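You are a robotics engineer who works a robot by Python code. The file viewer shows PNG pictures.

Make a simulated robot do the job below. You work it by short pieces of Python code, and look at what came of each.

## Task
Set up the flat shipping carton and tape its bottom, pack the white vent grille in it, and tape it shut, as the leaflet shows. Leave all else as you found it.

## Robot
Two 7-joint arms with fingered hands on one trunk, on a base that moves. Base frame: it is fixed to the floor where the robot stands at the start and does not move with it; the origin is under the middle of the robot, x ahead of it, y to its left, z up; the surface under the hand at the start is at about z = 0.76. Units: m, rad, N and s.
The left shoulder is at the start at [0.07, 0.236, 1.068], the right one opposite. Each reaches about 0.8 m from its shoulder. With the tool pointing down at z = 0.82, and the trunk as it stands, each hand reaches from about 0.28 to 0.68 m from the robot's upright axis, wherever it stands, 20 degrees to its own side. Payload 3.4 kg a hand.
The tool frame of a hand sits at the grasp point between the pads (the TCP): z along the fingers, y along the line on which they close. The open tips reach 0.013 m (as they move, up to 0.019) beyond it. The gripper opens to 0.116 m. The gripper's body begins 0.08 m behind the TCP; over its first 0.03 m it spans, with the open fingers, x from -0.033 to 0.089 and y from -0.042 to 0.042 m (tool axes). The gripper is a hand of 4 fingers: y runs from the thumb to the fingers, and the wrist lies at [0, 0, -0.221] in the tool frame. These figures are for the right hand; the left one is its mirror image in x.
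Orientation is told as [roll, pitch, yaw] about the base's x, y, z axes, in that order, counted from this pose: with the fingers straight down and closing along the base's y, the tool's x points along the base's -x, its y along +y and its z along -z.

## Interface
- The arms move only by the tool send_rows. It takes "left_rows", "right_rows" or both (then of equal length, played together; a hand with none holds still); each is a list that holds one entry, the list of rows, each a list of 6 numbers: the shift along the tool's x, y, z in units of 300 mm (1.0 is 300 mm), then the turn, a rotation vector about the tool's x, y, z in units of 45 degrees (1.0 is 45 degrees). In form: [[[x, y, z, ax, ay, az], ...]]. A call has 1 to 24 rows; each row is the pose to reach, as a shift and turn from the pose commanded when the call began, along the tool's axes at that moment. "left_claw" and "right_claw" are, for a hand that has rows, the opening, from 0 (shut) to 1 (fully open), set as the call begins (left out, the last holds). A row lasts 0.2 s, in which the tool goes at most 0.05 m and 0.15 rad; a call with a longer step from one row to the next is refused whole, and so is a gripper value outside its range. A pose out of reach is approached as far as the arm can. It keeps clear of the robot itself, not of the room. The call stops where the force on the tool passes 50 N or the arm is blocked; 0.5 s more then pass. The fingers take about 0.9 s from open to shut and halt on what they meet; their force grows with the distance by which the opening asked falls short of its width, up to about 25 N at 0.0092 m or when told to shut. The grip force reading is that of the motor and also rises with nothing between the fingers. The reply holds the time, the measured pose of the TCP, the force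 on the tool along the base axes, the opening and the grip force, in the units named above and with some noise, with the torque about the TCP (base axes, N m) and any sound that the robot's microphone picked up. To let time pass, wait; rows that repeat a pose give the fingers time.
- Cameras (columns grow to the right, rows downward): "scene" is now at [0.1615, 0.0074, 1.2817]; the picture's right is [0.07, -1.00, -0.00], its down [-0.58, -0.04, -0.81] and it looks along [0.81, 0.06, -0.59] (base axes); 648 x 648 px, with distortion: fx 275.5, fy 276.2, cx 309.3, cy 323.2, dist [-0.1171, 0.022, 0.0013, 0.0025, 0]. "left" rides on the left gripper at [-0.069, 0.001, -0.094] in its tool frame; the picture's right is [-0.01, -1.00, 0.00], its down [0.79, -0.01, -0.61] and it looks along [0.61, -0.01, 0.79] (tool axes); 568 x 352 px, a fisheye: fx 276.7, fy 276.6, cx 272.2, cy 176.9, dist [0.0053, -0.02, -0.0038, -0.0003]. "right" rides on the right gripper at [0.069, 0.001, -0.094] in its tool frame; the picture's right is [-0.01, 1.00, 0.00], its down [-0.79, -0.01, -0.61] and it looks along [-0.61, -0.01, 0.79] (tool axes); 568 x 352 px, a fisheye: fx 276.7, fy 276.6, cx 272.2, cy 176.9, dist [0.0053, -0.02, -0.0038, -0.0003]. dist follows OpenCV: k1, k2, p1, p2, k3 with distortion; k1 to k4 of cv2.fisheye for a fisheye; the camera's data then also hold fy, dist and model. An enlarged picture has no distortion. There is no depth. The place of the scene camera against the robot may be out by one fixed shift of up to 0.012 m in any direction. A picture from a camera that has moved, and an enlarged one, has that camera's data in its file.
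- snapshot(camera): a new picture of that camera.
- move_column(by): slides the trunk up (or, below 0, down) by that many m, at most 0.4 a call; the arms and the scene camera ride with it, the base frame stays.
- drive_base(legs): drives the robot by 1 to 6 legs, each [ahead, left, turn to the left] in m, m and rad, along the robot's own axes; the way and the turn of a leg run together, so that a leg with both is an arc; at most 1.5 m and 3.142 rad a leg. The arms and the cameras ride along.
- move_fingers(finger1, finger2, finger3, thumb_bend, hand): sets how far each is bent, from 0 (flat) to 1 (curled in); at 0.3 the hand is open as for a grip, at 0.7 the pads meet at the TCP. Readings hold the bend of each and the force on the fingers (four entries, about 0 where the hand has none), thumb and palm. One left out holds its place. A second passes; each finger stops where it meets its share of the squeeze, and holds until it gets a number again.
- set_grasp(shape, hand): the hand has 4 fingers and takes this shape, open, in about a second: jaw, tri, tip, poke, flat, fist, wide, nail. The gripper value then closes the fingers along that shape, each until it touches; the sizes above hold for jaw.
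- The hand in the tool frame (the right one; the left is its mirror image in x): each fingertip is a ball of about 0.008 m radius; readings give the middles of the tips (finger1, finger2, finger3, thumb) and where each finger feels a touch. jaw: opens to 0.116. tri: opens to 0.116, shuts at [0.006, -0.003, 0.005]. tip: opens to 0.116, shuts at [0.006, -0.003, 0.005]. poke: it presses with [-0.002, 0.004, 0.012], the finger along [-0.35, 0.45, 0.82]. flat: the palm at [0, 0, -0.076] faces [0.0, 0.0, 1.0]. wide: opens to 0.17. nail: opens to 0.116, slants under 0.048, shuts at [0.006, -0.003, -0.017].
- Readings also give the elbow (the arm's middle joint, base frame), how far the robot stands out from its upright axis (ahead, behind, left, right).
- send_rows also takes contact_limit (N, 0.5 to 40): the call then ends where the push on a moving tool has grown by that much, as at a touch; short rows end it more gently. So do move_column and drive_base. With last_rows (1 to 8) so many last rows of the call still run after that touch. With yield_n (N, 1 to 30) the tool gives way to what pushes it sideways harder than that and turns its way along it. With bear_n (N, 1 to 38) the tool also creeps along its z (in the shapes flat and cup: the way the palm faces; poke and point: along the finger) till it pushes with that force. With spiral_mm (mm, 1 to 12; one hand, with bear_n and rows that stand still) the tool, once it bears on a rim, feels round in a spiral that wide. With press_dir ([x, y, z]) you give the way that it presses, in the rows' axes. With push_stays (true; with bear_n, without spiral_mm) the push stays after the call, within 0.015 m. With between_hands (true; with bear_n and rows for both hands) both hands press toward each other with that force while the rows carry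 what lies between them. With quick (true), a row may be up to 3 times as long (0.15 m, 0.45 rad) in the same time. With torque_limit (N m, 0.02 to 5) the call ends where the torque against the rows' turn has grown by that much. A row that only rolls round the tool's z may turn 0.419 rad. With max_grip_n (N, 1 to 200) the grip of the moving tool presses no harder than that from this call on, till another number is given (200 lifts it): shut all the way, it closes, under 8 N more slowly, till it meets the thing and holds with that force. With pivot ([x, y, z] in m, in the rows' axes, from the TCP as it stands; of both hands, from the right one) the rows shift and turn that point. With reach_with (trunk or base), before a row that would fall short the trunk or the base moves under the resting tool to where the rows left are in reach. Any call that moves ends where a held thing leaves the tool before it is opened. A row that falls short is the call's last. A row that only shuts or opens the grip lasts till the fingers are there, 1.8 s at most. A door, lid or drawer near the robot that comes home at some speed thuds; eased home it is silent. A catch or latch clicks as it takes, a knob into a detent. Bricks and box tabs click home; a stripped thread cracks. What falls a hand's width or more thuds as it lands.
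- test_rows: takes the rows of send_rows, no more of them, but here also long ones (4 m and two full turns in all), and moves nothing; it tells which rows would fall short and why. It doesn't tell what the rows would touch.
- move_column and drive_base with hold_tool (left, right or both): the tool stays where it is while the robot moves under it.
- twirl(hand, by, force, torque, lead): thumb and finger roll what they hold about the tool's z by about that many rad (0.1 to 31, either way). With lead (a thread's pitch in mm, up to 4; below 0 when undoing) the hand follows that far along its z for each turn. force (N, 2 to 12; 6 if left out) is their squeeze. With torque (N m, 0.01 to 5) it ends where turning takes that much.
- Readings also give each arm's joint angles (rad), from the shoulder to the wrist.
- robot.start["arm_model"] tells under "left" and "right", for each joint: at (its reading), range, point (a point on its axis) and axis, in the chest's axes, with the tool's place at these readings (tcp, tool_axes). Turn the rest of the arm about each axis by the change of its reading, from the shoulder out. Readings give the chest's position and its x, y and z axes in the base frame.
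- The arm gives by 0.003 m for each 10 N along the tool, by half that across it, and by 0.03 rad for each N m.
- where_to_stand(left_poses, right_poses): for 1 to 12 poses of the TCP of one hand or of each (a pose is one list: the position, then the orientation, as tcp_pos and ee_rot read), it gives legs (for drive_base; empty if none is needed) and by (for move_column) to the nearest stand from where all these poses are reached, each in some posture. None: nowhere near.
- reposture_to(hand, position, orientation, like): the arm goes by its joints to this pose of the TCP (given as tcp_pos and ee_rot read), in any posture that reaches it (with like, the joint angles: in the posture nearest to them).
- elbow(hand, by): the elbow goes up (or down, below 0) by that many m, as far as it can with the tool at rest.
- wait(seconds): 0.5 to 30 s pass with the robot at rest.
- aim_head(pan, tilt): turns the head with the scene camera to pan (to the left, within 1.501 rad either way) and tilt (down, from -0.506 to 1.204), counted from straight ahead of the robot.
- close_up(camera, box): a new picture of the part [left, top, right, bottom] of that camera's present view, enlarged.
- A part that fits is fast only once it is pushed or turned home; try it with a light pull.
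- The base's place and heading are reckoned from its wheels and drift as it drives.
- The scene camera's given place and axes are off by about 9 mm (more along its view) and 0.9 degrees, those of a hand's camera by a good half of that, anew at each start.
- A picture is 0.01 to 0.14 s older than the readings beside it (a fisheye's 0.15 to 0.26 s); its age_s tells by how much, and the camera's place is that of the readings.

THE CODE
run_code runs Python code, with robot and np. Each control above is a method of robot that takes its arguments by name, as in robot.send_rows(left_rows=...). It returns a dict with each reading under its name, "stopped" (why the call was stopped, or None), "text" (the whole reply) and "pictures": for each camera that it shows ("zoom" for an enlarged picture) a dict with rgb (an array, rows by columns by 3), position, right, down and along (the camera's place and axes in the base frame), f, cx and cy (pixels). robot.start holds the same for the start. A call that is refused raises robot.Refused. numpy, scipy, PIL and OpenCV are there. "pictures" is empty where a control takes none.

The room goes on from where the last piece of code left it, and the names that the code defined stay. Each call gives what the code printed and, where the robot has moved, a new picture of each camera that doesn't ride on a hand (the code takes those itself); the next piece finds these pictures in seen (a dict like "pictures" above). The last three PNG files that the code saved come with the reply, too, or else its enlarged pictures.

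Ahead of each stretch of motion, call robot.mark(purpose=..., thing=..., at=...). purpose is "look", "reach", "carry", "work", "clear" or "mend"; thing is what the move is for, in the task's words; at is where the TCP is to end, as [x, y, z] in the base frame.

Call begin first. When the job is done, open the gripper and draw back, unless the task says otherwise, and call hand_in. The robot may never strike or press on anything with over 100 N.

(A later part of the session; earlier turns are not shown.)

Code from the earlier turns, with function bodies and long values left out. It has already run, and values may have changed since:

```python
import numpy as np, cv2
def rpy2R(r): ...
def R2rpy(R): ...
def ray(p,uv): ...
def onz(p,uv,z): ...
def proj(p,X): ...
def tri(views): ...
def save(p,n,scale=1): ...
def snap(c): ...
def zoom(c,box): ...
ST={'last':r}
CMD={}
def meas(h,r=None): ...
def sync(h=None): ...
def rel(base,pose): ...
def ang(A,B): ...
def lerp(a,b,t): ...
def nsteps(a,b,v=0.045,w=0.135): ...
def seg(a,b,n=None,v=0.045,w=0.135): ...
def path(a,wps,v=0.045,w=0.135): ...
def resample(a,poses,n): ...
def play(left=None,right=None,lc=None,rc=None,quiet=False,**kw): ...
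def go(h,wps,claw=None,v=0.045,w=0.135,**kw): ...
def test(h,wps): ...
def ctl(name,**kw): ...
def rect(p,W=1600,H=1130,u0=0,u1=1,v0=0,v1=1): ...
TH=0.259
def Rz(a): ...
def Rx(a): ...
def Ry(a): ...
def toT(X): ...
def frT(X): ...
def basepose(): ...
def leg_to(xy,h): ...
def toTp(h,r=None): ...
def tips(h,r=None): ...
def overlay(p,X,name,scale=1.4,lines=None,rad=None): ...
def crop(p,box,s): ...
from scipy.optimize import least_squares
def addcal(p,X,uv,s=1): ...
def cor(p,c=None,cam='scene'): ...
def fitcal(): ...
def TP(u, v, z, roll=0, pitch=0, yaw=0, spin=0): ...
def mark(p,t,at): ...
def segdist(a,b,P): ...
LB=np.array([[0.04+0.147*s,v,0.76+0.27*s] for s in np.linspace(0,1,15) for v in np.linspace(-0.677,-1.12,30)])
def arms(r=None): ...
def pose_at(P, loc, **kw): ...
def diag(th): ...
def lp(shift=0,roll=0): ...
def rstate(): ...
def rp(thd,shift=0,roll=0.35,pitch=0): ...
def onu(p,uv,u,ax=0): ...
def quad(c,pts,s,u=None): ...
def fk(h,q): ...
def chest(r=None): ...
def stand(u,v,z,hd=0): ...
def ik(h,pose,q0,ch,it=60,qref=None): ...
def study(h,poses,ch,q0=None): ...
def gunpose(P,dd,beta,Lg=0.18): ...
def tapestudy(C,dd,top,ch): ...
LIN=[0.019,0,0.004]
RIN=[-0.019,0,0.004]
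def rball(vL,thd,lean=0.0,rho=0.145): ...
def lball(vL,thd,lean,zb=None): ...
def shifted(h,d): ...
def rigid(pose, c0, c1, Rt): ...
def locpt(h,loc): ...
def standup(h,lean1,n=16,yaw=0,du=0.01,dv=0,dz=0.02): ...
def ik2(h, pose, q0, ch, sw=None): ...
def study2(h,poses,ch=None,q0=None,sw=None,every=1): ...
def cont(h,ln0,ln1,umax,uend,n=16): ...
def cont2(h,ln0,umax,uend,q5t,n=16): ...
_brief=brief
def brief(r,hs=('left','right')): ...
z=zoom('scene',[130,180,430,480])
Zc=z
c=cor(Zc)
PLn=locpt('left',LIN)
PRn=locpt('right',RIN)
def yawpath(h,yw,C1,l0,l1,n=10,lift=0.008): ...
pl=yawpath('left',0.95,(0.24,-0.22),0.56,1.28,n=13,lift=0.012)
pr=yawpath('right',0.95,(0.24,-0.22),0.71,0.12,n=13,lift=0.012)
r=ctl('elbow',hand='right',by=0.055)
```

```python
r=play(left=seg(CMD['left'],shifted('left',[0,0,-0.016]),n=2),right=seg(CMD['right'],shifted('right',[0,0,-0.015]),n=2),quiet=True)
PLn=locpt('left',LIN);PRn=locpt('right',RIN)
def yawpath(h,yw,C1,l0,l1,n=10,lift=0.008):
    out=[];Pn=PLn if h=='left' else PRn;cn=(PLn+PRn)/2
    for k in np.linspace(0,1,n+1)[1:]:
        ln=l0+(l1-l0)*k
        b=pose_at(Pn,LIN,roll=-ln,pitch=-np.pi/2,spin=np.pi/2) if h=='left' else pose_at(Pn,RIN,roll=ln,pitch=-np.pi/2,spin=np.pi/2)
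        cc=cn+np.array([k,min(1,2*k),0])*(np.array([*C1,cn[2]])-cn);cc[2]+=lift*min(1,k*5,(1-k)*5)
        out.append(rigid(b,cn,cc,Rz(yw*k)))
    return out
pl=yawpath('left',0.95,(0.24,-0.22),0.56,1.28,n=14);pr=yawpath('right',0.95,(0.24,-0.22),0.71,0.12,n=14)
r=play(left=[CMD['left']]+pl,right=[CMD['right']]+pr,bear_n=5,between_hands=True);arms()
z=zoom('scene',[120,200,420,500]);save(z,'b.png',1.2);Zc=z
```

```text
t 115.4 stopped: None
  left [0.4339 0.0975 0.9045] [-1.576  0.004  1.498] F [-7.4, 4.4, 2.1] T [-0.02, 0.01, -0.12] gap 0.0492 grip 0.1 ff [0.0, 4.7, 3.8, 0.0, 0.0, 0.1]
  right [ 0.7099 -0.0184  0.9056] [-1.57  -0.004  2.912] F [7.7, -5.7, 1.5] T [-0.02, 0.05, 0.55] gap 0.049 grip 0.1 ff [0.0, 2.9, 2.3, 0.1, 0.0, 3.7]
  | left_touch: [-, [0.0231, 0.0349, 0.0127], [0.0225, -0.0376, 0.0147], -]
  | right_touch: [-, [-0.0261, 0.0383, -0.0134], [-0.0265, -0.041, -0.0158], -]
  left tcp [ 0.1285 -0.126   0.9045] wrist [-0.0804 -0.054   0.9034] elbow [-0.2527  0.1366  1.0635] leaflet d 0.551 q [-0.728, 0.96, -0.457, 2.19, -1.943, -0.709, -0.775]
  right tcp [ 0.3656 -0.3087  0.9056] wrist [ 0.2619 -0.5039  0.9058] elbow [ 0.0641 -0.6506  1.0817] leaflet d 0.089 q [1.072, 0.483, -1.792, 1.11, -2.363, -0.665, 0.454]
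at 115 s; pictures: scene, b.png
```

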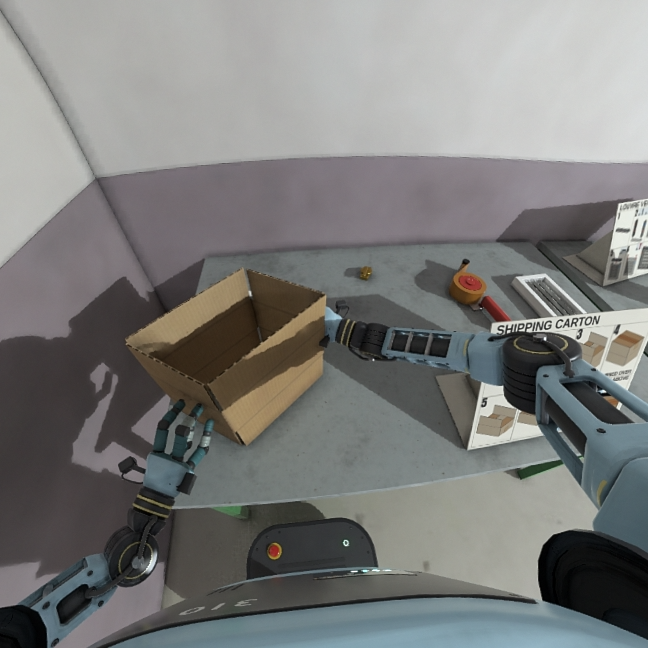

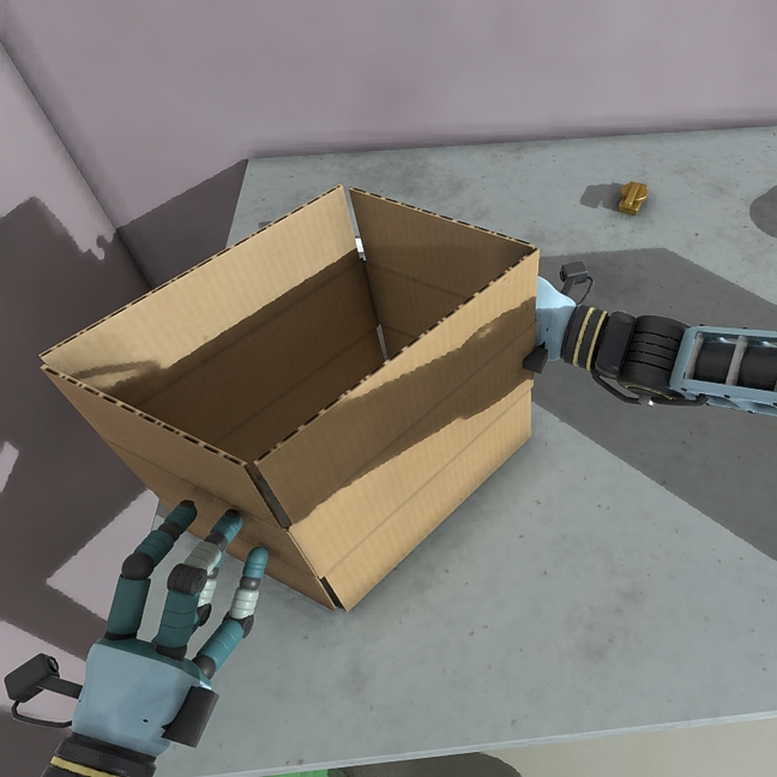

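```python
mark('clear','carton',CMD['left'][0])
tdir=np.array([-np.sin(0.93),np.cos(0.93),0])
r=play(left=seg(CMD['left'],shifted('left',0.02*tdir+[0,0,0.002]),n=3),right=seg(CMD['right'],shifted('right',-0.025*tdir+[0,0,0.002]),n=3))
z=zoom('scene',[110,240,350,480]);save(z,'b.png',1.5);Zc=z
```

```text
t 116.5 stopped: None
  left [0.4189 0.1034 0.9073] [-1.572 -0.001  1.498] F [0.5, -0.2, -0.4] T [0.01, -0.02, -0.01] gap 0.0487 grip 0.0 ff [0.0, 0.0, 0.1, 0.0, 0.0, 0.0]
  right [ 0.732  -0.0245  0.9058] [-1.571 -0.003  2.899] F [-0.3, -0.3, 0.2] T [0.01, -0.02, -0.01] gap 0.049 grip 0.0 ff [0.0, 0.0, 0.0, 0.0, 0.0, 0.1]
at 116 s; pictures: scene, b.png
```

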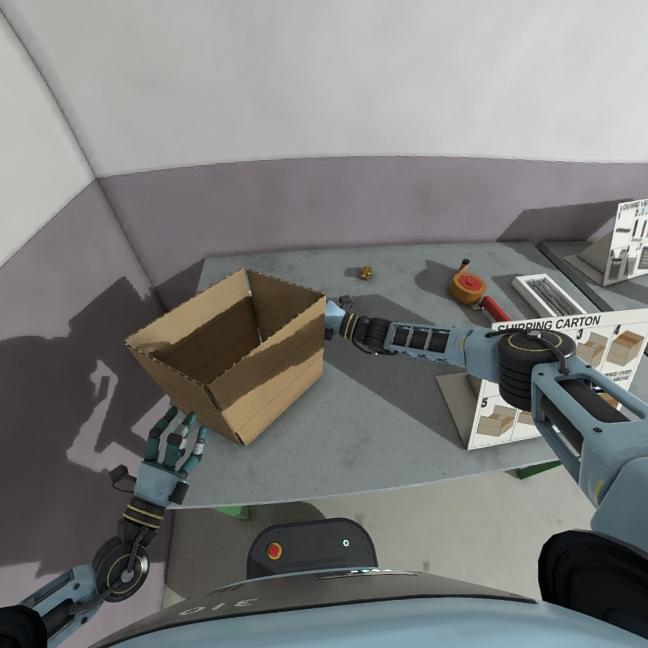

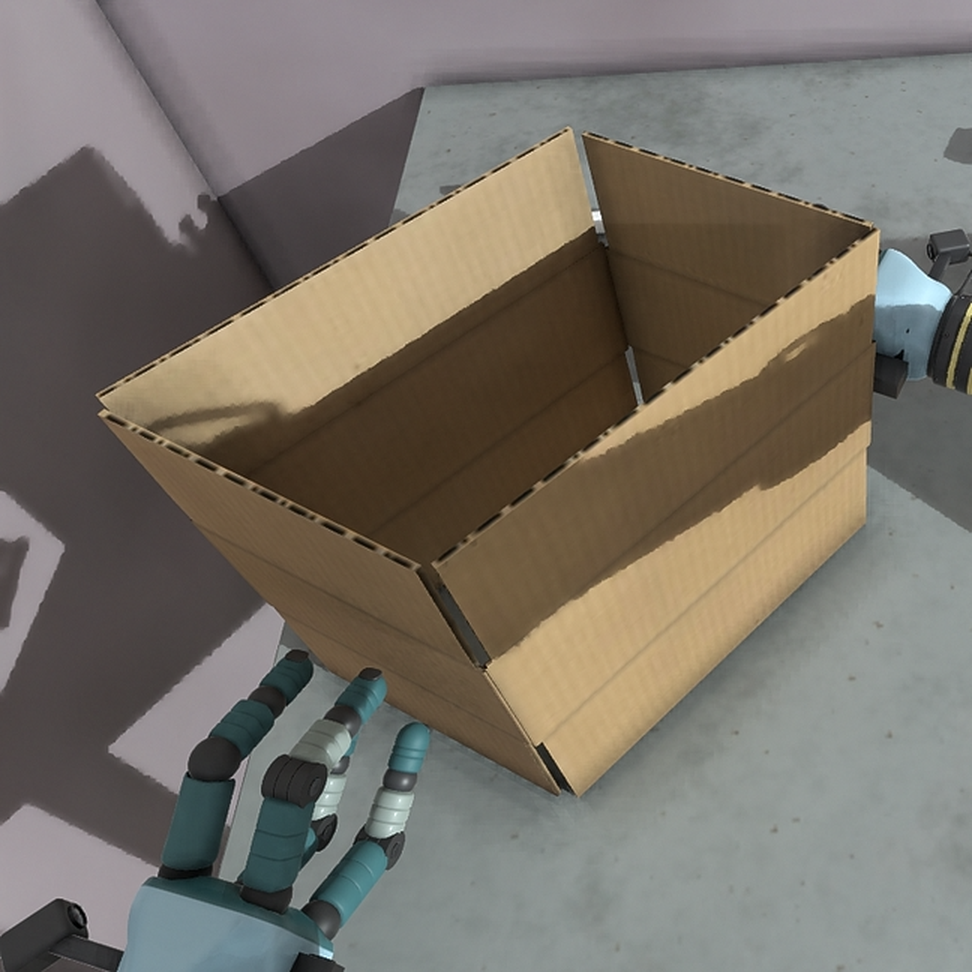

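```python
c=cor(Zc)
print('bottom',toT(onz(c,np.array([[579,795],[865,523]])/1.5,0.761)))
for zt in (1.04,1.046):
    q=toT(onz(c,np.array([[427,568],[94,402],[577,127],[878,227]])/1.5,zt));print(zt,q)
    d=np.diff(np.r_[q,q[:1]],axis=0)[:,:2];print(np.linalg.norm(d,axis=1),np.degrees(np.arctan2(d[:,1],d[:,0])),q.mean(0))
b=toT(onz(c,np.array([[574,797]])/1.5,0.76))[0]
for pt in ([541,743],[486,667],[427,568]): print(onu(c,np.array([pt])/1.5,b[0]),b)
```

```text
bottom [[ 0.1122 -0.1962  0.761 ]
 [ 0.2757 -0.3879  0.761 ]]
1.04 [[ 0.1144 -0.1905  1.04  ]
 [ 0.2108 -0.0332  1.04  ]
 [ 0.3815 -0.2327  1.04  ]
 [ 0.2832 -0.3882  1.04  ]]
[0.1845 0.2625 0.1839 0.26  ] [  58.4861  -49.4537 -122.2934  130.503 ] [ 0.2475 -0.2111  1.04  ]
1.046 [[ 0.111  -0.1928  1.046 ]
 [ 0.2058 -0.0382  1.046 ]
 [ 0.3735 -0.2343  1.046 ]
 [ 0.277  -0.3871  1.046 ]]
[0.1813 0.2581 0.1807 0.2555] [  58.4861  -49.4537 -122.2934  130.503 ] [ 0.2418 -0.2131  1.046 ]
[[ 0.1117 -0.1937  0.8525]] [ 0.1117 -0.1931  0.76  ]
[[ 0.1117 -0.1907  0.9521]] [ 0.1117 -0.1931  0.76  ]
[[ 0.1117 -0.1923  1.0448]] [ 0.1117 -0.1931  0.76  ]
at 116 s; pictures: none, as the robot has not moved
```

```python
def ed(d): return np.array([np.cos(d),np.sin(d),0]),np.array([-np.sin(d),np.cos(d),0])
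def jpose(h,q,ch=None):
    cp,cR=ch or chest();p,R,_,_=fk(h,q);return cp+cR@p,cR@R
def jpath(h,qs,ch=None,v=0.045,w=0.135,end=None):
    # rows that follow straight lines in joint space from the present posture
    q0=np.array(ST['last'][h+'_joint angles']);Q=[q0]
    for q in qs:
        a=Q[-1];Q+=[a+(np.array(q)-a)*k for k in np.linspace(0,1,61)[1:]]
    P=[jpose(h,q,ch) for q in Q]
    s=np.r_[0,np.cumsum([max(np.linalg.norm(b[0]-a[0])/v,ang(a[1],b[1])/w) for a,b in zip(P,P[1:])])]
    n=int(np.ceil(s[-1]*1.04));out=[]
    d0=CMD[h][0]-P[0][0];d1=(end[0]-P[-1][0]) if end is not None else d0
    for i in range(1,n+1):
        x=np.interp(s[-1]*i/n,s,np.arange(len(P)));k=min(int(x),len(P)-2);p,R=lerp(P[k],P[k+1],x-k)
        out.append((p+d0+(d1-d0)*i/n,R))
    if end is not None: out[-1]=end
    return out
def solve(h,pose,seed,sw,ch=None):
    q,e,s,el,w=ik2(h,pose,seed,ch or chest(),sw);print(h,'solve err %.3f'%e,np.round(q,2),'el',np.round(el,2),'wr',np.round(w,2));return q
mark('reach','carton flaps',frT([0.159,-0.1135,1.02]))
r=ctl('move_column',by=0.10);sync();arms()
DD=np.radians(58.2)
gl=TP(0.158,-0.1155,1.085,spin=DD);gr=TP(0.3255,-0.3107,1.085,spin=DD)
ql=solve('left',gl,[1,1,-1.2,1.8,-1.8,1.6,0.3],1.35);qr=solve('right',gr,[1.1,0.2,-1.2,0.9,-1.8,1.7,1.6],1.3)
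pl=jpath('left',[ql],end=gl);pr=jpath('right',[qr],end=gr)
for ps in (pl,pr):
    print(len(ps));print(np.array([np.r_[toT(p[0]),Rz(-TH)@p[1][:,2]] for p in ps])[::2])
```

```text
left tcp [ 0.1159 -0.1144  1.0065] wrist [-0.0931 -0.0426  1.0056] elbow [-0.2534  0.1463  1.1809] leaflet d 0.565 q [-0.803, 1.023, -0.433, 2.211, -1.951, -0.773, -0.752]
  right tcp [ 0.3848 -0.3202  1.0055] wrist [ 0.2782 -0.5138  1.0055] elbow [ 0.0658 -0.6472  1.1796] leaflet d 0.116 q [1.089, 0.457, -1.808, 1.018, -2.379, -0.709, 0.515]
left solve err 0.000 [ 1.18  1.   -1.16  2.16 -1.69  1.76  0.55] el [-0.    0.14  1.25] wr [ 0.16 -0.12  1.31]
right solve err 0.000 [ 1.44  0.01 -1.33  0.92 -1.82  1.68  1.43] el [ 0.11 -0.53  1.28] wr [ 0.33 -0.31  1.31]
18
[[ 0.1299 -0.1397  1.0036  0.9085 -0.4169 -0.0276]
 [ 0.1505 -0.1883  1.0012  0.7994 -0.5915 -0.1054]
 [ 0.1607 -0.2298  1.0017  0.6472 -0.7335 -0.2077]
 [ 0.1619 -0.2575  1.0029  0.4678 -0.8141 -0.3442]
 [ 0.1582 -0.2658  1.0046  0.2916 -0.8089 -0.5106]
 [ 0.1545 -0.2531  1.0088  0.1505 -0.7138 -0.684 ]
 [ 0.1536 -0.2235  1.0191  0.06   -0.5475 -0.8347]
 [ 0.1553 -0.1833  1.0382  0.0153 -0.3387 -0.9408]
 [ 0.1575 -0.1384  1.0671  0.001  -0.113  -0.9936]]
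17
[[ 0.4097 -0.3159  1.0063  0.5499  0.8326 -0.0666]
 [ 0.4488 -0.3117  1.008   0.6503  0.7304 -0.2089]
 [ 0.4729 -0.3108  1.0094  0.7003  0.6189 -0.3557]
 [ 0.482  -0.311   1.0109  0.6982  0.5077 -0.5048]
 [ 0.4763 -0.3106  1.0139  0.6441  0.4024 -0.6506]
 [ 0.4563 -0.3093  1.0202  0.5401  0.3043 -0.7847]
 [ 0.423  -0.3077  1.0324  0.3909  0.2102 -0.8961]
 [ 0.3783 -0.3073  1.0531  0.2056  0.1124 -0.9722]
 [ 0.3255 -0.3107  1.085   0.      0.     -1.    ]]
at 118 s; pictures: scene
```

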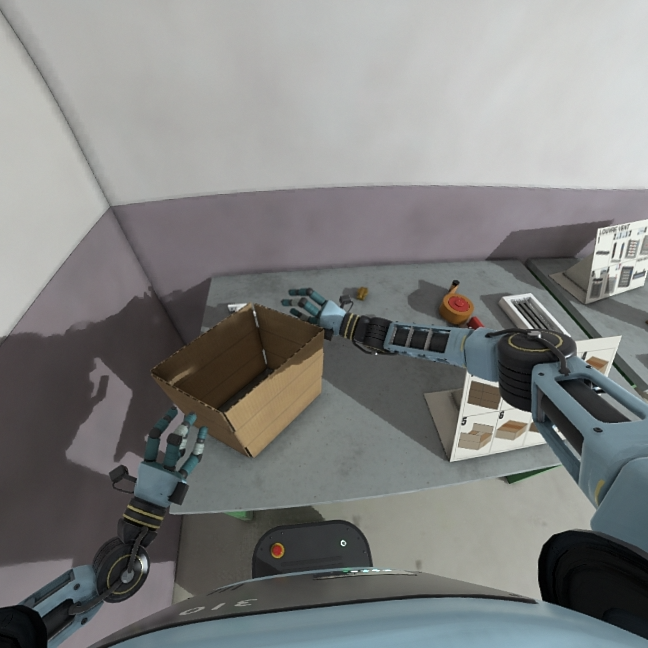

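```python
def swiv(h,q):
    p,R,pts,ax=fk(h,q);s,e,w=pts[1],pts[3],pts[5];n=(w-s)/np.linalg.norm(w-s)
    dn=np.array([0,0,-1.]);dn=dn-n*(dn@n);dn/=np.linalg.norm(dn);o=np.cross(n,dn)*(1 if h=='left' else -1)
    return np.arctan2((e-s)@o,(e-s)@dn)
def wpath(h,keys,qend,end,ch=None,v=0.045,w=0.135,q0=None,start=None,show=True):
    # keys: (table position, share of the wrist's way); the wrist joints run straight from now to qend
    ch=ch or chest();cp,cR=ch
    q0=np.array(ST['last'][h+'_joint angles']) if q0 is None else np.array(q0);start=start or CMD[h]
    off=start[0]-jpose(h,q0,ch)[0]
    K=[(toT(start[0]),0.)]+[(np.array(p,float),s) for p,s in keys]+[(toT(end[0]),1.)]
    s0,s1=swiv(h,q0),swiv(h,qend);q=q0.copy();P=[start];Q=[q0]
    for (a,sa),(b,sb) in zip(K,K[1:]):
        for k in np.linspace(0,1,13)[1:]:
            X=frT(a+(b-a)*k);s=sa+(sb-sa)*k;qw=q0[4:]+(np.array(qend)[4:]-q0[4:])*s
            def res(x):
                qq=np.r_[x,qw];return np.r_[jpose(h,qq,ch)[0]+off*(1-s)-X,0.1*(swiv(h,qq)-s0-(s1-s0)*s),1e-4*(x-q[:4])]
            q=np.r_[least_squares(res,q[:4]).x,qw];P.append((X,jpose(h,q,ch)[1]));Q.append(q)
    s=np.r_[0,np.cumsum([max(np.linalg.norm(b[0]-a[0])/v,ang(a[1],b[1])/w) for a,b in zip(P,P[1:])])]
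    n=int(np.ceil(s[-1]*1.04));out=[]
    for i in range(1,n+1):
        x=np.interp(s[-1]*i/n,s,np.arange(len(P)));k=min(int(x),len(P)-2);out.append(lerp(P[k],P[k+1],x-k))
    out[-1]=end
    if show:
        for q,p in list(zip(Q,P))[6::6]:
            pts=fk(h,q)[2];el=toT(cp+cR@pts[3]);wr=toT(cp+cR@pts[5])
            print(h[0],np.round(toT(p[0]),3),'dir',np.round(Rz(-TH)@p[1][:,2],2),'q',np.round(q,2),'el',np.round(el,2),'wr',np.round(wr,2),'dL %.3f'%min(segdist(wr,el,LB),segdist(wr,toT(p[0]),LB)))
        print(n,'rows',test(h,out[:24]).split('fingertips')[0][:200])
    return out
pl=wpath('left',[([0.11,-0.11,1.125],0.15),([0.15,-0.115,1.12],0.75)],ql,gl)
pr=wpath('right',[([0.39,-0.325,1.125],0.15),([0.345,-0.315,1.12],0.75)],qr,gr)
```

```text
l [ 0.113 -0.112  1.066] dir [ 0.93 -0.35 -0.02] q [-1.15  0.98 -0.03  2.45 -1.93 -0.58 -0.65] el [-0.29  0.15  1.22] wr [-0.1  -0.03  1.07] dL 0.571
l [ 0.11  -0.11   1.125] dir [ 0.92 -0.39 -0.03] q [-1.42  0.88  0.33  2.66 -1.91 -0.39 -0.56] el [-0.33  0.14  1.25] wr [-0.1  -0.02  1.13] dL 0.580
l [ 0.13  -0.112  1.122] dir [ 0.7  -0.57 -0.43] q [-1.35  0.97  0.89  2.69 -1.84  0.36 -0.17] el [-0.29  0.16  1.26] wr [-0.03  0.01  1.22] dL 0.575
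l [ 0.15  -0.115  1.12 ] dir [ 0.41 -0.39 -0.82] q [-0.26  1.39  0.28  2.54 -1.76  1.12  0.22] el [-0.15  0.19  1.26] wr [ 0.06 -0.03  1.3 ] dL 0.570
l [ 0.154 -0.115  1.102] dir [ 0.23 -0.22 -0.95] q [ 0.9   1.27 -0.85  2.39 -1.73  1.44  0.39] el [-0.07  0.18  1.26] wr [ 0.1  -0.07  1.31] dL 0.567
l [ 0.158 -0.116  1.085] dir [ 0. -0. -1.] q [ 1.18  1.   -1.16  2.16 -1.69  1.76  0.55] el [-0.    0.14  1.25] wr [ 0.16 -0.12  1.31] dL 0.565
16 rows left hand would fall short: row 2, 3, 4, 5, 6, 7, 8, 9, 10, 11, 12, 13, 14, 15, 16 (row 2: joint 4 at its end (1 is at the shoulder); short by 0.009 m and 0.017 rad; another posture of the arm reaches
r [ 0.387 -0.323  1.065] dir [ 0.5   0.87 -0.02] q [ 1.2   0.59 -1.78  1.28 -2.34 -0.53  0.58] el [ 0.06 -0.68  1.22] wr [ 0.27 -0.51  1.07] dL 0.138
r [ 0.39  -0.325  1.125] dir [ 0.53  0.85 -0.05] q [ 1.32  0.69 -1.74  1.47 -2.29 -0.35  0.65] el [ 0.06 -0.7   1.25] wr [ 0.27 -0.51  1.14] dL 0.175
r [ 0.368 -0.32   1.122] dir [ 0.58  0.68 -0.44] q [ 1.37  0.74 -1.58  1.74 -2.13  0.37  0.93] el [ 0.06 -0.71  1.26] wr [ 0.24 -0.47  1.22] dL 0.232
r [ 0.345 -0.315  1.12 ] dir [ 0.44  0.39 -0.8 ] q [ 1.41  0.52 -1.4   1.65 -1.96  1.08  1.2 ] el [ 0.09 -0.66  1.27] wr [ 0.25 -0.4   1.3 ] dL 0.262
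r [ 0.335 -0.313  1.102] dir [ 0.28  0.21 -0.94] q [ 1.42  0.33 -1.36  1.43 -1.89  1.38  1.32] el [ 0.1  -0.61  1.27] wr [ 0.27 -0.36  1.31] dL 0.265
r [ 0.326 -0.311  1.085] dir [-0. -0. -1.] q [ 1.44  0.01 -1.33  0.92 -1.82  1.68  1.43] el [ 0.11 -0.53  1.28] wr [ 0.33 -0.31  1.31] dL 0.302
19 rows every row is in reach
right
at 118 s; pictures: scene
```

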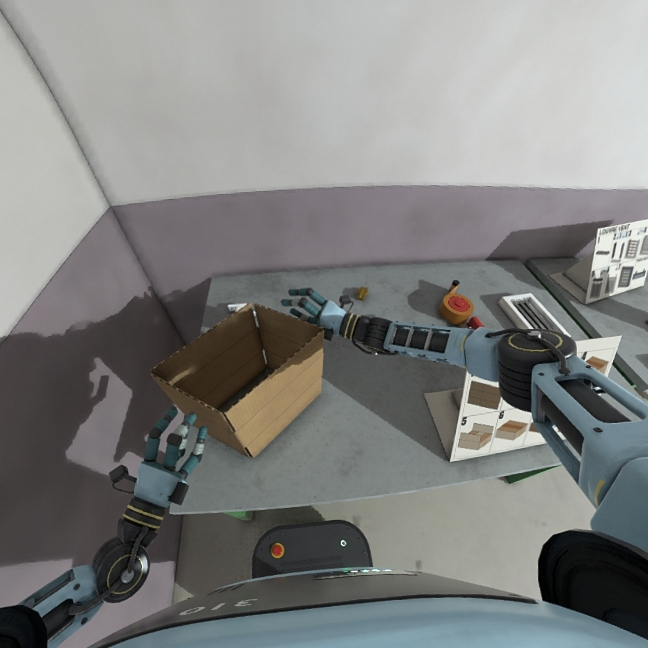

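```python
r=ctl('drive_base',legs=[[0,0,0.25]],hold_tool='both');brief(r);sync();arms();print(basepose()-[0,0,TH],toT([*basepose()[:2],0]))
ql=solve('left',gl,[1,1,-1.2,1.8,-1.8,1.6,0.3],1.3);qr=solve('right',gr,[1.1,0.2,-1.2,0.9,-1.8,1.7,1.6],1.3)
pl=wpath('left',[([0.115,-0.11,1.11],0.12),([0.175,-0.12,1.115],0.55)],ql,gl)
pr=wpath('right',[([0.39,-0.325,1.12],0.15),([0.345,-0.315,1.12],0.75)],qr,gr)
```

```text
t 121.0 stopped: None
  left [0.4193 0.1037 1.0053] [-1.574  0.     1.492] F [-0.9, 0.5, -0.6] T [-0.01, -0.02, -0.01] gap 0.0487 grip 0.0 ff [0.0, 0.0, 0.0, 0.0, 0.1, 0.1]
  right [ 0.7328 -0.0266  1.0064] [-1.566 -0.005  2.893] F [0.2, 0.1, 0.6] T [0.0, -0.02, 0.0] gap 0.049 grip 0.1 ff [0.0, 0.0, 0.1, 0.0, 0.0, 0.0]
  left tcp [ 0.116  -0.1163  1.0053] wrist [-0.0925 -0.043   1.0046] elbow [-0.3246  0.113   1.1313] leaflet d 0.563 q [-0.426, 0.894, -0.632, 2.138, -2.042, -0.449, -0.695]
  right tcp [ 0.3857 -0.3225  1.0064] wrist [ 0.2782 -0.5157  1.0075] elbow [ 0.0986 -0.6746  1.1941] leaflet d 0.108 q [0.972, 0.892, -1.689, 1.363, -2.234, -0.667, 0.293]
[ 0.1325 -0.1783  0.249 ] [-0.2335 -0.3154  0.    ]
left solve err 0.000 [ 1.29  0.61 -1.26  1.9  -1.75  1.78  0.43] el [-0.03  0.12  1.25] wr [ 0.16 -0.12  1.31]
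right solve err 0.000 [ 1.36  0.48 -1.27  1.37 -1.79  1.73  1.65] el [ 0.16 -0.56  1.26] wr [ 0.33 -0.31  1.31]
l [ 0.115 -0.113  1.058] dir [ 0.93 -0.37  0.02] q [-0.56  0.92 -0.42  2.31 -2.02 -0.32 -0.63] el [-0.34  0.12  1.15] wr [-0.09 -0.03  1.05] dL 0.569
l [ 0.115 -0.11   1.11 ] dir [ 0.91 -0.41  0.04] q [-0.66  0.93 -0.21  2.45 -2.01 -0.18 -0.56] el [-0.36  0.12  1.16] wr [-0.09 -0.02  1.1 ] dL 0.577
l [ 0.145 -0.115  1.112] dir [ 0.79 -0.58 -0.2 ] q [-0.37  1.01 -0.15  2.43 -1.94  0.3  -0.32] el [-0.31  0.15  1.16] wr [-0.03  0.01  1.16] dL 0.570
l [ 0.175 -0.12   1.115] dir [ 0.61 -0.59 -0.53] q [ 0.34  1.08 -0.53  2.32 -1.88  0.78 -0.08] el [-0.21  0.18  1.18] wr [0.04 0.01 1.23] dL 0.564
l [ 0.166 -0.118  1.1  ] dir [ 0.35 -0.39 -0.85] q [ 0.96  0.96 -0.97  2.2  -1.81  1.28  0.18] el [-0.13  0.17  1.22] wr [ 0.09 -0.03  1.29] dL 0.564
l [ 0.158 -0.116  1.085] dir [ 0. -0. -1.] q [ 1.29  0.61 -1.26  1.9  -1.75  1.78  0.43] el [-0.03  0.12  1.25] wr [ 0.16 -0.12  1.31] dL 0.565
16 rows every row is in reach
left 
r [ 0.388 -0.324  1.063] dir [ 0.49  0.87 -0.04] q [ 1.1   1.02 -1.69  1.58 -2.2  -0.49  0.39] el [ 0.09 -0.7   1.23] wr [ 0.28 -0.52  1.07] dL 0.137
r [ 0.39  -0.325  1.12 ] dir [ 0.51  0.86 -0.09] q [ 1.25  1.12 -1.69  1.75 -2.17 -0.31  0.5 ] el [ 0.08 -0.72  1.26] wr [ 0.27 -0.51  1.14] dL 0.178
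r [ 0.368 -0.32   1.12 ] dir [ 0.52  0.7  -0.49] q [ 1.3   1.15 -1.51  1.96 -2.03  0.41  0.9 ] el [ 0.08 -0.72  1.27] wr [ 0.25 -0.48  1.23] dL 0.235
r [ 0.345 -0.315  1.12 ] dir [ 0.38  0.41 -0.83] q [ 1.35  0.92 -1.32  1.89 -1.9   1.13  1.31] el [ 0.12 -0.68  1.27] wr [ 0.26 -0.41  1.3 ] dL 0.252
r [ 0.335 -0.313  1.102] dir [ 0.23  0.22 -0.95] q [ 1.36  0.73 -1.29  1.71 -1.85  1.43  1.48] el [ 0.15 -0.63  1.27] wr [ 0.28 -0.36  1.31] dL 0.246
r [ 0.326 -0.311  1.085] dir [ 0.  0. -1.] q [ 1.36  0.48 -1.27  1.37 -1.79  1.73  1.65] el [ 0.16 -0.56  1.26] wr [ 0.33 -0.31  1.31] dL 0.261
19 rows every row is in reach
right
at 121 s; pictures: scene
```

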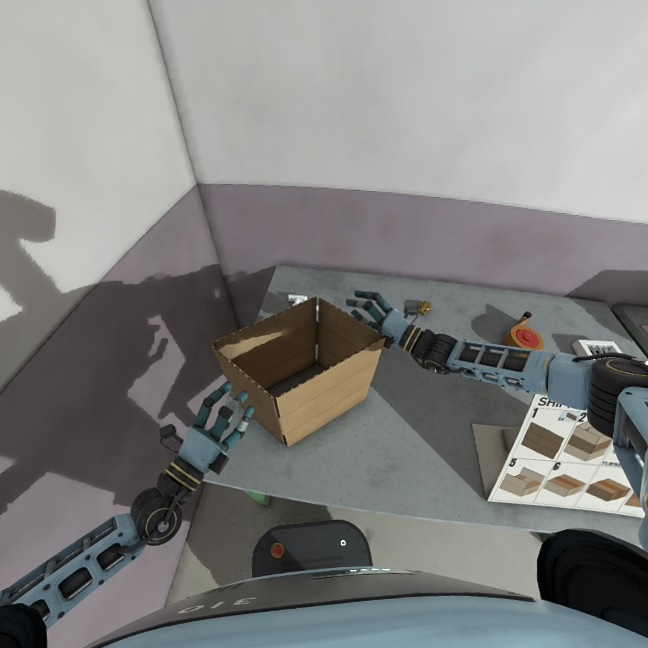

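```python
r=play(left=pl,right=pr);arms()
z=zoom('scene',[190,250,430,490]);save(z,'b.png',1.5);Zc=z
Lp=snap('left');Rp=snap('right');save(Lp,'a.png',1.3);save(Rp,'c.png',1.3)
```

```text
t 126.5 stopped: None
  left [0.4593 0.1153 1.0854] [-0.006  0.     1.276] F [0.2, 0.4, -0.3] T [0.0, 0.01, 0.01] gap 0.0487 grip 0.1 ff [0.0, 0.0, 0.0, 0.0, 0.0, 0.1]
  right [ 0.6715 -0.0313  1.0854] [-0.004  0.002  1.276] F [-0.4, -0.3, -0.8] T [0.01, -0.04, 0.02] gap 0.0489 grip 0.0 ff [0.1, 0.0, 0.1, 0.1, 0.1, 0.0]
  left tcp [ 0.1576 -0.1153  1.0854] wrist [ 0.1565 -0.1146  1.3064] elbow [-0.0357  0.1002  1.4154] leaflet d 0.565 q [2.082, 0.536, -2.131, 1.932, 1.901, -1.169, -2.738]
  right tcp [ 0.3252 -0.3114  1.0854] wrist [ 0.3247 -0.3105  1.3064] elbow [ 0.1649 -0.5738  1.2927] leaflet d 0.283 q [1.496, 0.522, -1.461, 1.412, -1.651, 1.634, 1.688]
at 127 s; pictures: scene, b.png, a.png, c.png
```

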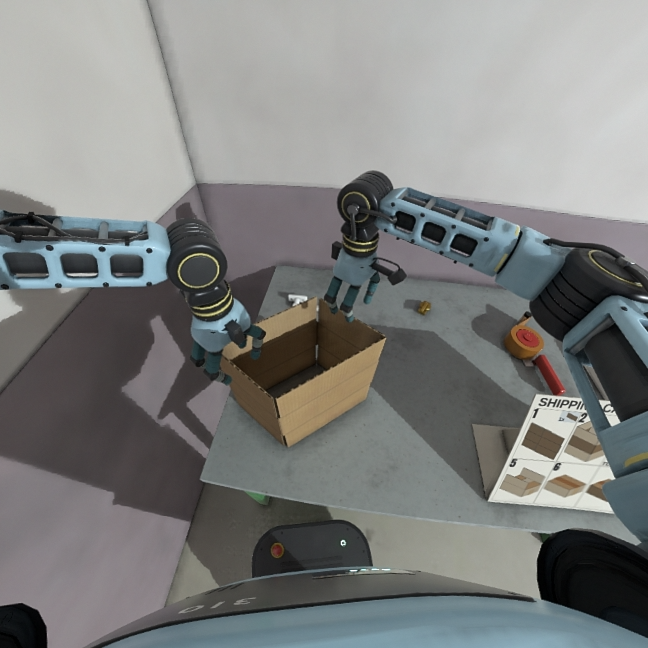

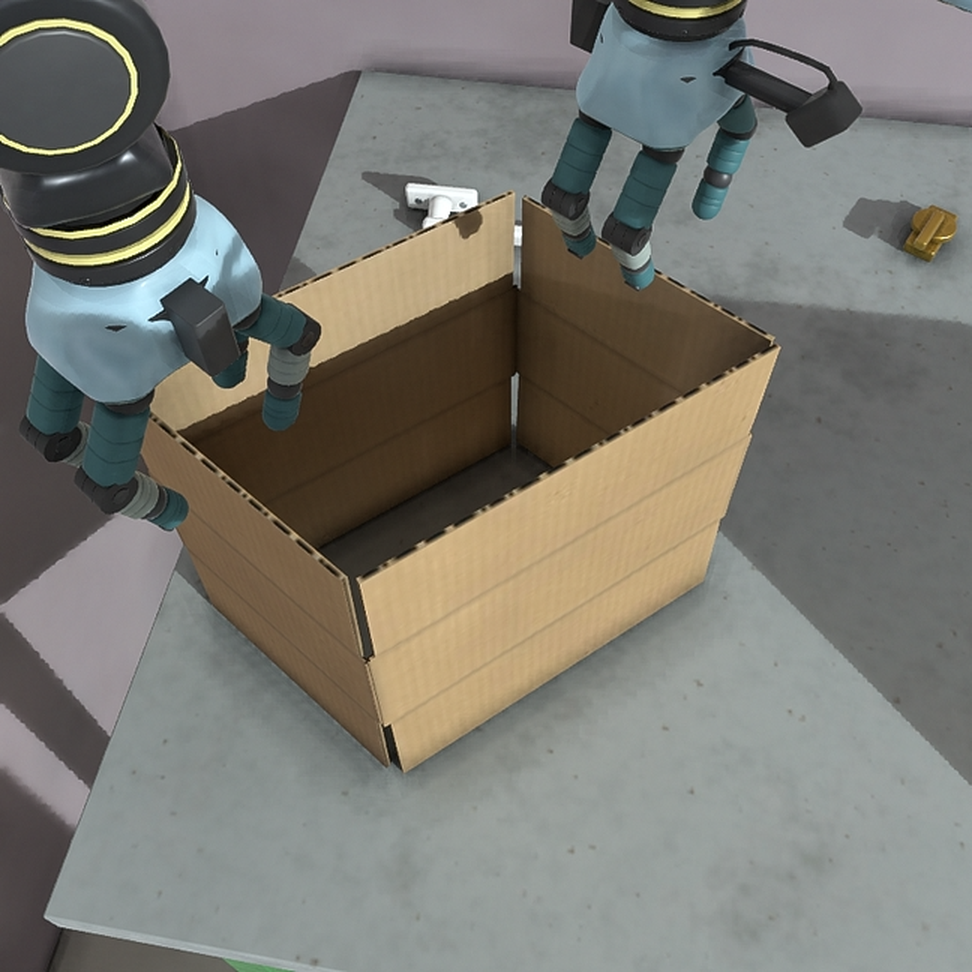

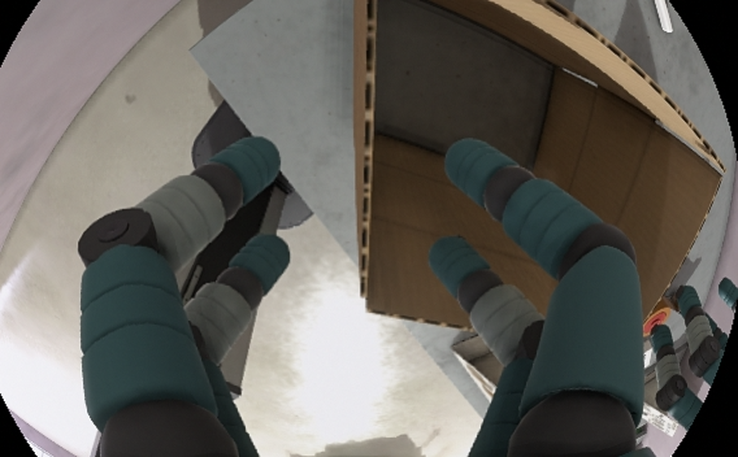

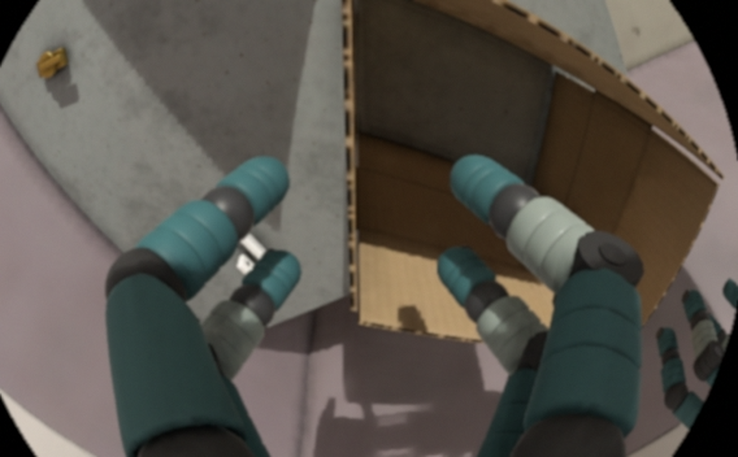

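```python
r=play(left=path(CMD['left'],[TP(0.158,-0.1155,1.02,spin=DD)],v=0.03),right=path(CMD['right'],[TP(0.3255,-0.3107,1.02,spin=DD)],v=0.03),quiet=True)
r=play(left=[CMD['left']],right=[CMD['right']],lc=0,rc=0,max_grip_n=14)
def pinchposes(C,d,th,z=1.02):
    a=d+np.radians(th);t=np.array([np.cos(a),np.sin(a)])*0.1288
    return TP(*(np.array(C)+t),z,spin=d),TP(*(np.array(C)-t),z,spin=d)
C0=np.array([0.2418,-0.213]);C1=np.array([0.228,-0.21]);D1=np.radians(53)
pl=[];pr=[]
for k in np.linspace(0,1,9)[1:]:
    a,b=pinchposes(C0+(C1-C0)*k,DD+(D1-DD)*k,72.5+(108-72.5)*k,1.02+0.003*min(1,3*k));pl.append(a);pr.append(b)
for k in np.linspace(0,1,5)[1:]:
    a,b=pinchposes(C1,D1,108-17*k,1.023-0.003*k);pl.append(a);pr.append(b)
mark('work','carton',pr[-1][0])
r=play(left=pl,right=pr);arms()
z=zoom('scene',[190,250,430,490]);save(z,'b.png',1.5);Zc=z
```

```text
t 131.5 stopped: None
  left [0.4603 0.1142 1.0191] [-0.001  0.     1.274] F [-0.8, 1.0, -0.2] T [0.02, 0.01, 0.0] gap 0.0001 grip 14.0 ff [12.7, 12.3, 11.0, 0.0, 12.8, 0.0]
  right [ 0.6722 -0.0304  1.0201] [-0.004  0.002  1.276] F [0.8, -1.1, -0.1] T [-0.02, -0.02, 0.0] gap 0.003 grip 13.6 ff [11.8, 11.8, 12.4, 0.0, 12.5, 0.0]
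  | left_mean force: [-0.42, 0.15, 0.01]
  | left_touch: [[-0.0186, 0.0029, 0.0038], [0.0188, 0.0031, 0.005], [0.0191, -0.0006, 0.0032], [-0.0192, -0.0008, 0.0038]]
  | right_mean force: [0.27, -0.17, 0.07]
  | right_touch: [[0.0195, 0.0008, 0.0043], [-0.0184, 0.0005, 0.0027], [-0.0194, -0.0036, 0.0038], [0.0191, -0.0027, 0.0036]]
t 134.4 stopped: None
  left [0.4299 0.088  1.0211] [-0.001  0.003  1.181] F [-1.8, 1.0, 0.0] T [-0.01, 0.01, 0.01] gap 0.0001 grip 13.9 ff [13.6, 11.8, 11.2, 0.0, 12.9, 0.0]
  right [ 0.6701 -0.0058  1.0207] [-0.005 -0.001  1.187] F [1.3, -0.2, -0.9] T [0.01, -0.03, -0.02] gap 0.0026 grip 14.0 ff [12.2, 12.0, 12.7, 0.0, 12.5, 0.0]
  | left_touch: [[-0.0192, 0.0039, 0.0037], [0.0194, 0.0029, 0.0038], [0.0199, -0.0015, 0.0044], [-0.0187, -0.001, 0.0041]]
  | right_touch: [[0.0189, 0.0003, 0.0038], [-0.019, 0.0017, 0.0029], [-0.0188, -0.0022, 0.0037], [0.0194, -0.0037, 0.0045]]
  left tcp [ 0.1222 -0.1342  1.0211] wrist [ 0.1224 -0.1335  1.2421] elbow [-0.0195  0.0982  1.3856] leaflet d 0.545 q [1.941, 0.51, -2.164, 2.037, 1.7, -1.07, -2.641]
  right tcp [ 0.3304 -0.2864  1.0207] wrist [ 0.3294 -0.2859  1.2417] elbow [ 0.1653 -0.5444  1.2674] leaflet d 0.273 q [1.395, 0.415, -1.51, 1.278, -1.73, 1.513, 1.754]
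at 134 s; pictures: scene, b.png
```

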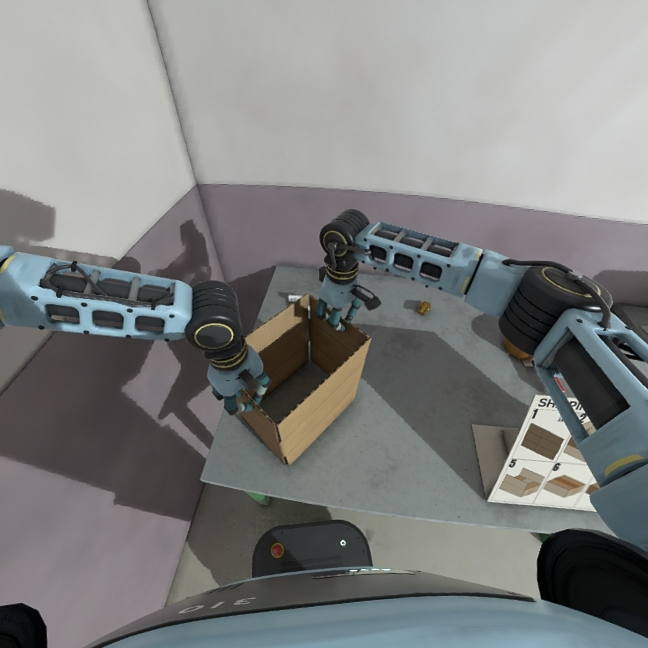

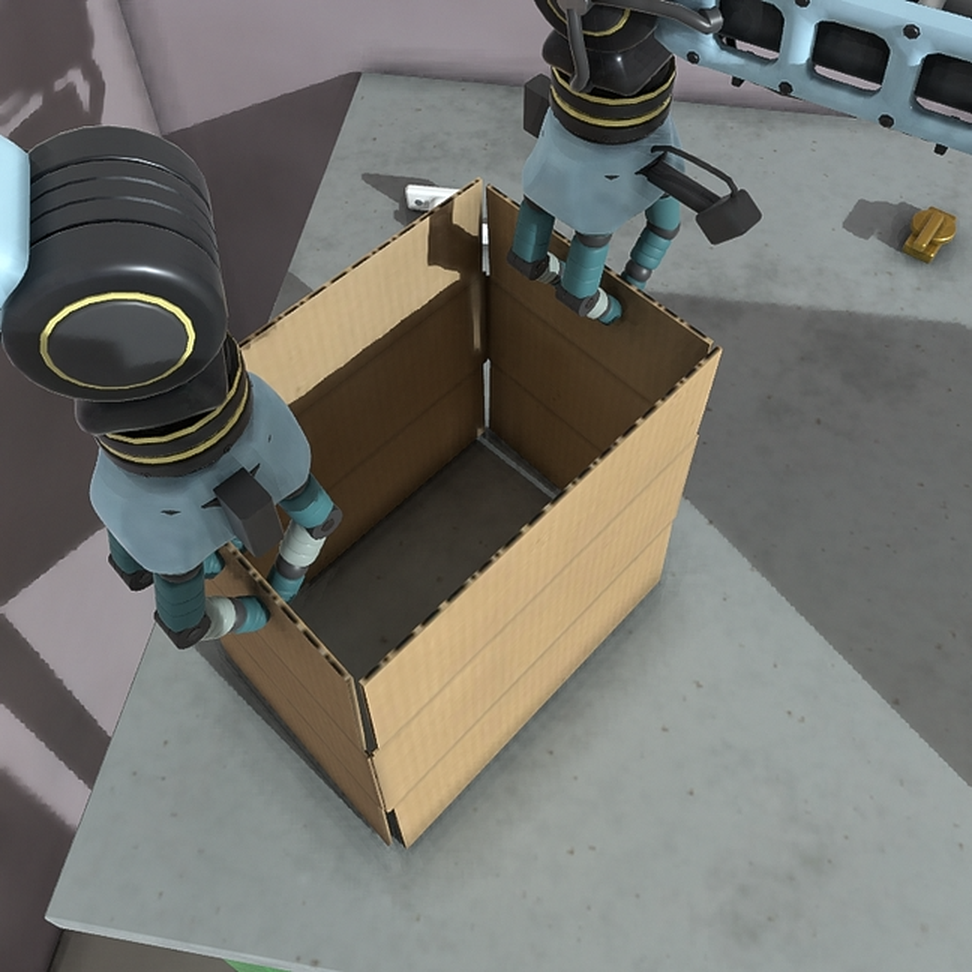

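```python
def BP(C,d,a,b,z,loc=(0,0,0),**kw):
    # box frame: a across the seam (e), b along it (t)
    e,t=ed(d);P=np.array([C[0],C[1],0])+a*e+b*t;P[2]=z
    return pose_at(P,loc,yaw=d+kw.pop('yaw',0),**kw)
HZ=0.952;YO=0.031
def shortfold(h,C,d,phi,lean,st=0.03,rho=0.064,hz=HZ):
    s=1 if h=='left' else -1;f=np.radians(phi)
    b=s*(0.1288-(rho*np.sin(f)-0.0105*np.cos(f)));z=hz+rho*np.cos(f)+0.0105*np.sin(f)
    return BP(C,d,-s*st,b,z,[0,s*YO,0.004],roll=-s*lean)
a,b=pinchposes(C1,D1,91)
mark('work','short flaps',shortfold('right',C1,D1,115,0.3)[0])
r=play(left=[a,a,lerp(a,shortfold('left',C1,D1,-8,0.1),0.5),shortfold('left',C1,D1,-8,0.1)],right=[b,b,lerp(b,shortfold('right',C1,D1,-8,0.1),0.5),shortfold('right',C1,D1,-8,0.1)],lc=0.4,rc=0.4,max_grip_n=200)
z=zoom('scene',[190,250,430,490]);save(z,'b.png',1.5);Zc=z
```

```text
t 136.6 stopped: None
  left [0.4314 0.0582 1.0211] [-0.103 -0.001  1.182] F [-0.9, -0.8, 0.9] T [-0.01, -0.02, -0.01] gap 0.0464 grip 0.1 ff [0.1, 0.0, 0.1, 0.1, 0.0, 0.0]
  right [0.6693 0.0256 1.0224] [0.097 0.    1.188] F [0.1, 0.9, -0.5] T [-0.02, 0.0, -0.01] gap 0.0464 grip 0.0 ff [0.1, 0.1, 0.0, 0.1, 0.0, 0.0]
at 137 s; pictures: scene, b.png
```

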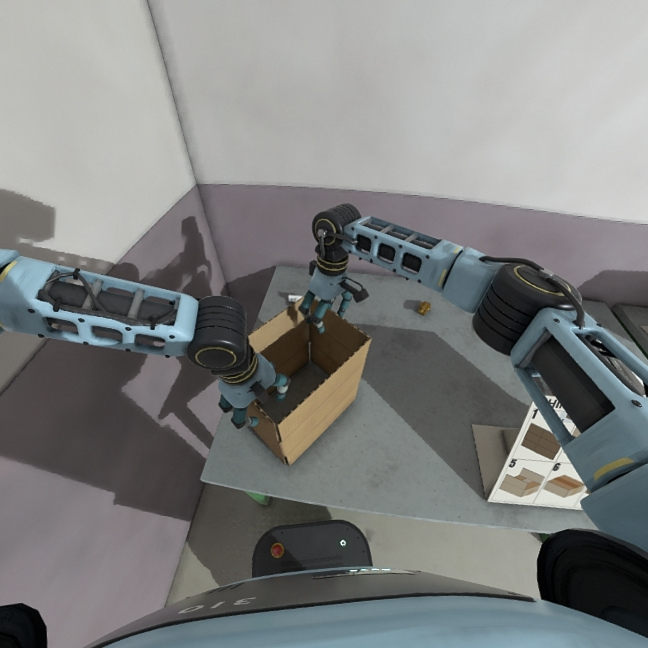

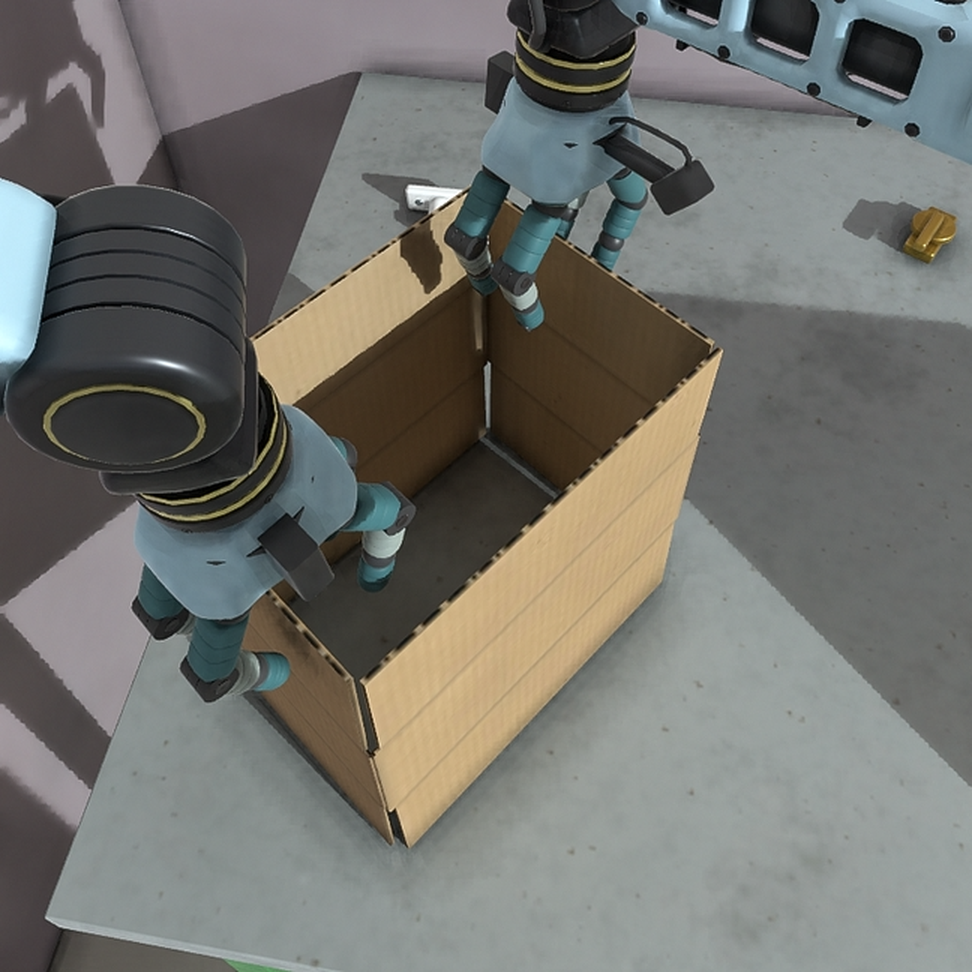

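```python
c=cor(Zc)
q=toT(onz(c,np.array([[358,684],[720,346],[483,177]])/1.5,1.046));d=np.diff(q,axis=0)[:,:2];print(q,np.linalg.norm(d,axis=1),np.degrees(np.arctan2(d[:,1],d[:,0])),(q[0]+q[2])/2)
phs=np.linspace(2,118,12)
pl=[shortfold('left',C1,D1,f,0.1+0.2*min(1,f/70)) for f in phs];pr=[shortfold('right',C1,D1,f,0.1+0.2*min(1,f/70)) for f in phs]
t=robot.test_rows(left_rows=[[rel(CMD['left'],q) for q in pl]],right_rows=[[rel(CMD['right'],q) for q in pr]]);print(t['text'])
r=play(left=pl,right=pr,contact_limit=10);arms()
z=zoom('scene',[190,250,430,490]);save(z,'b.png',1.3);Zc=z
save(snap('right'),'a.png',1.3)
```

```text
[[ 0.0683 -0.2062  1.046 ]
 [ 0.2731 -0.358   1.046 ]
 [ 0.3863 -0.2122  1.046 ]] [0.255  0.1846] [-36.541   52.1796] [ 0.2273 -0.2092  1.046 ]
every row is in reach
left fingertips at the last pose, as now bent (base frame): [[0.485, 0.057, 0.93], [0.47, 0.022, 0.93], [0.525, -0.001, 0.95], [0.54, 0.034, 0.949]]
right fingertips at the last pose, as now bent (base frame): [[0.562, 0.049, 0.949], [0.577, 0.084, 0.949], [0.631, 0.062, 0.93], [0.617, 0.026, 0.931]]
t 142.7 stopped: None
  left [0.5026 0.0279 0.9456] [-0.301  0.002  1.185] F [-0.9, -0.2, 3.1] T [-0.05, 0.15, 0.03] gap 0.0457 grip 0.0 ff [0.0, 3.3, 0.0, 0.0, 0.0, 0.0]
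  right [0.5984 0.0551 0.9466] [ 0.301 -0.006  1.184] F [0.0, 1.0, 4.1] T [0.06, -0.1, 0.0] gap 0.0458 grip 0.0 ff [0.0, 0.1, 3.5, 0.0, 0.0, 0.0]
  | left_touch: [-, [0.0229, 0.0321, 0.0129], -, -]
  | right_touch: [-, -, [-0.0234, -0.0321, 0.014], -]
  left tcp [ 0.1771 -0.2109  0.9456] wrist [ 0.125  -0.1712  1.1567] elbow [0.022  0.0561 1.3337] leaflet d 0.467 q [1.716, 0.314, -2.21, 1.869, 1.271, -0.735, -2.339]
  right tcp [ 0.2767 -0.2091  0.9466] wrist [ 0.3282 -0.2496  1.1577] elbow [ 0.1521 -0.4933  1.2151] leaflet d 0.263 q [1.206, 0.215, -1.452, 1.004, -1.592, 1.379, 1.634]
at 143 s; pictures: scene, b.png, a.png
```

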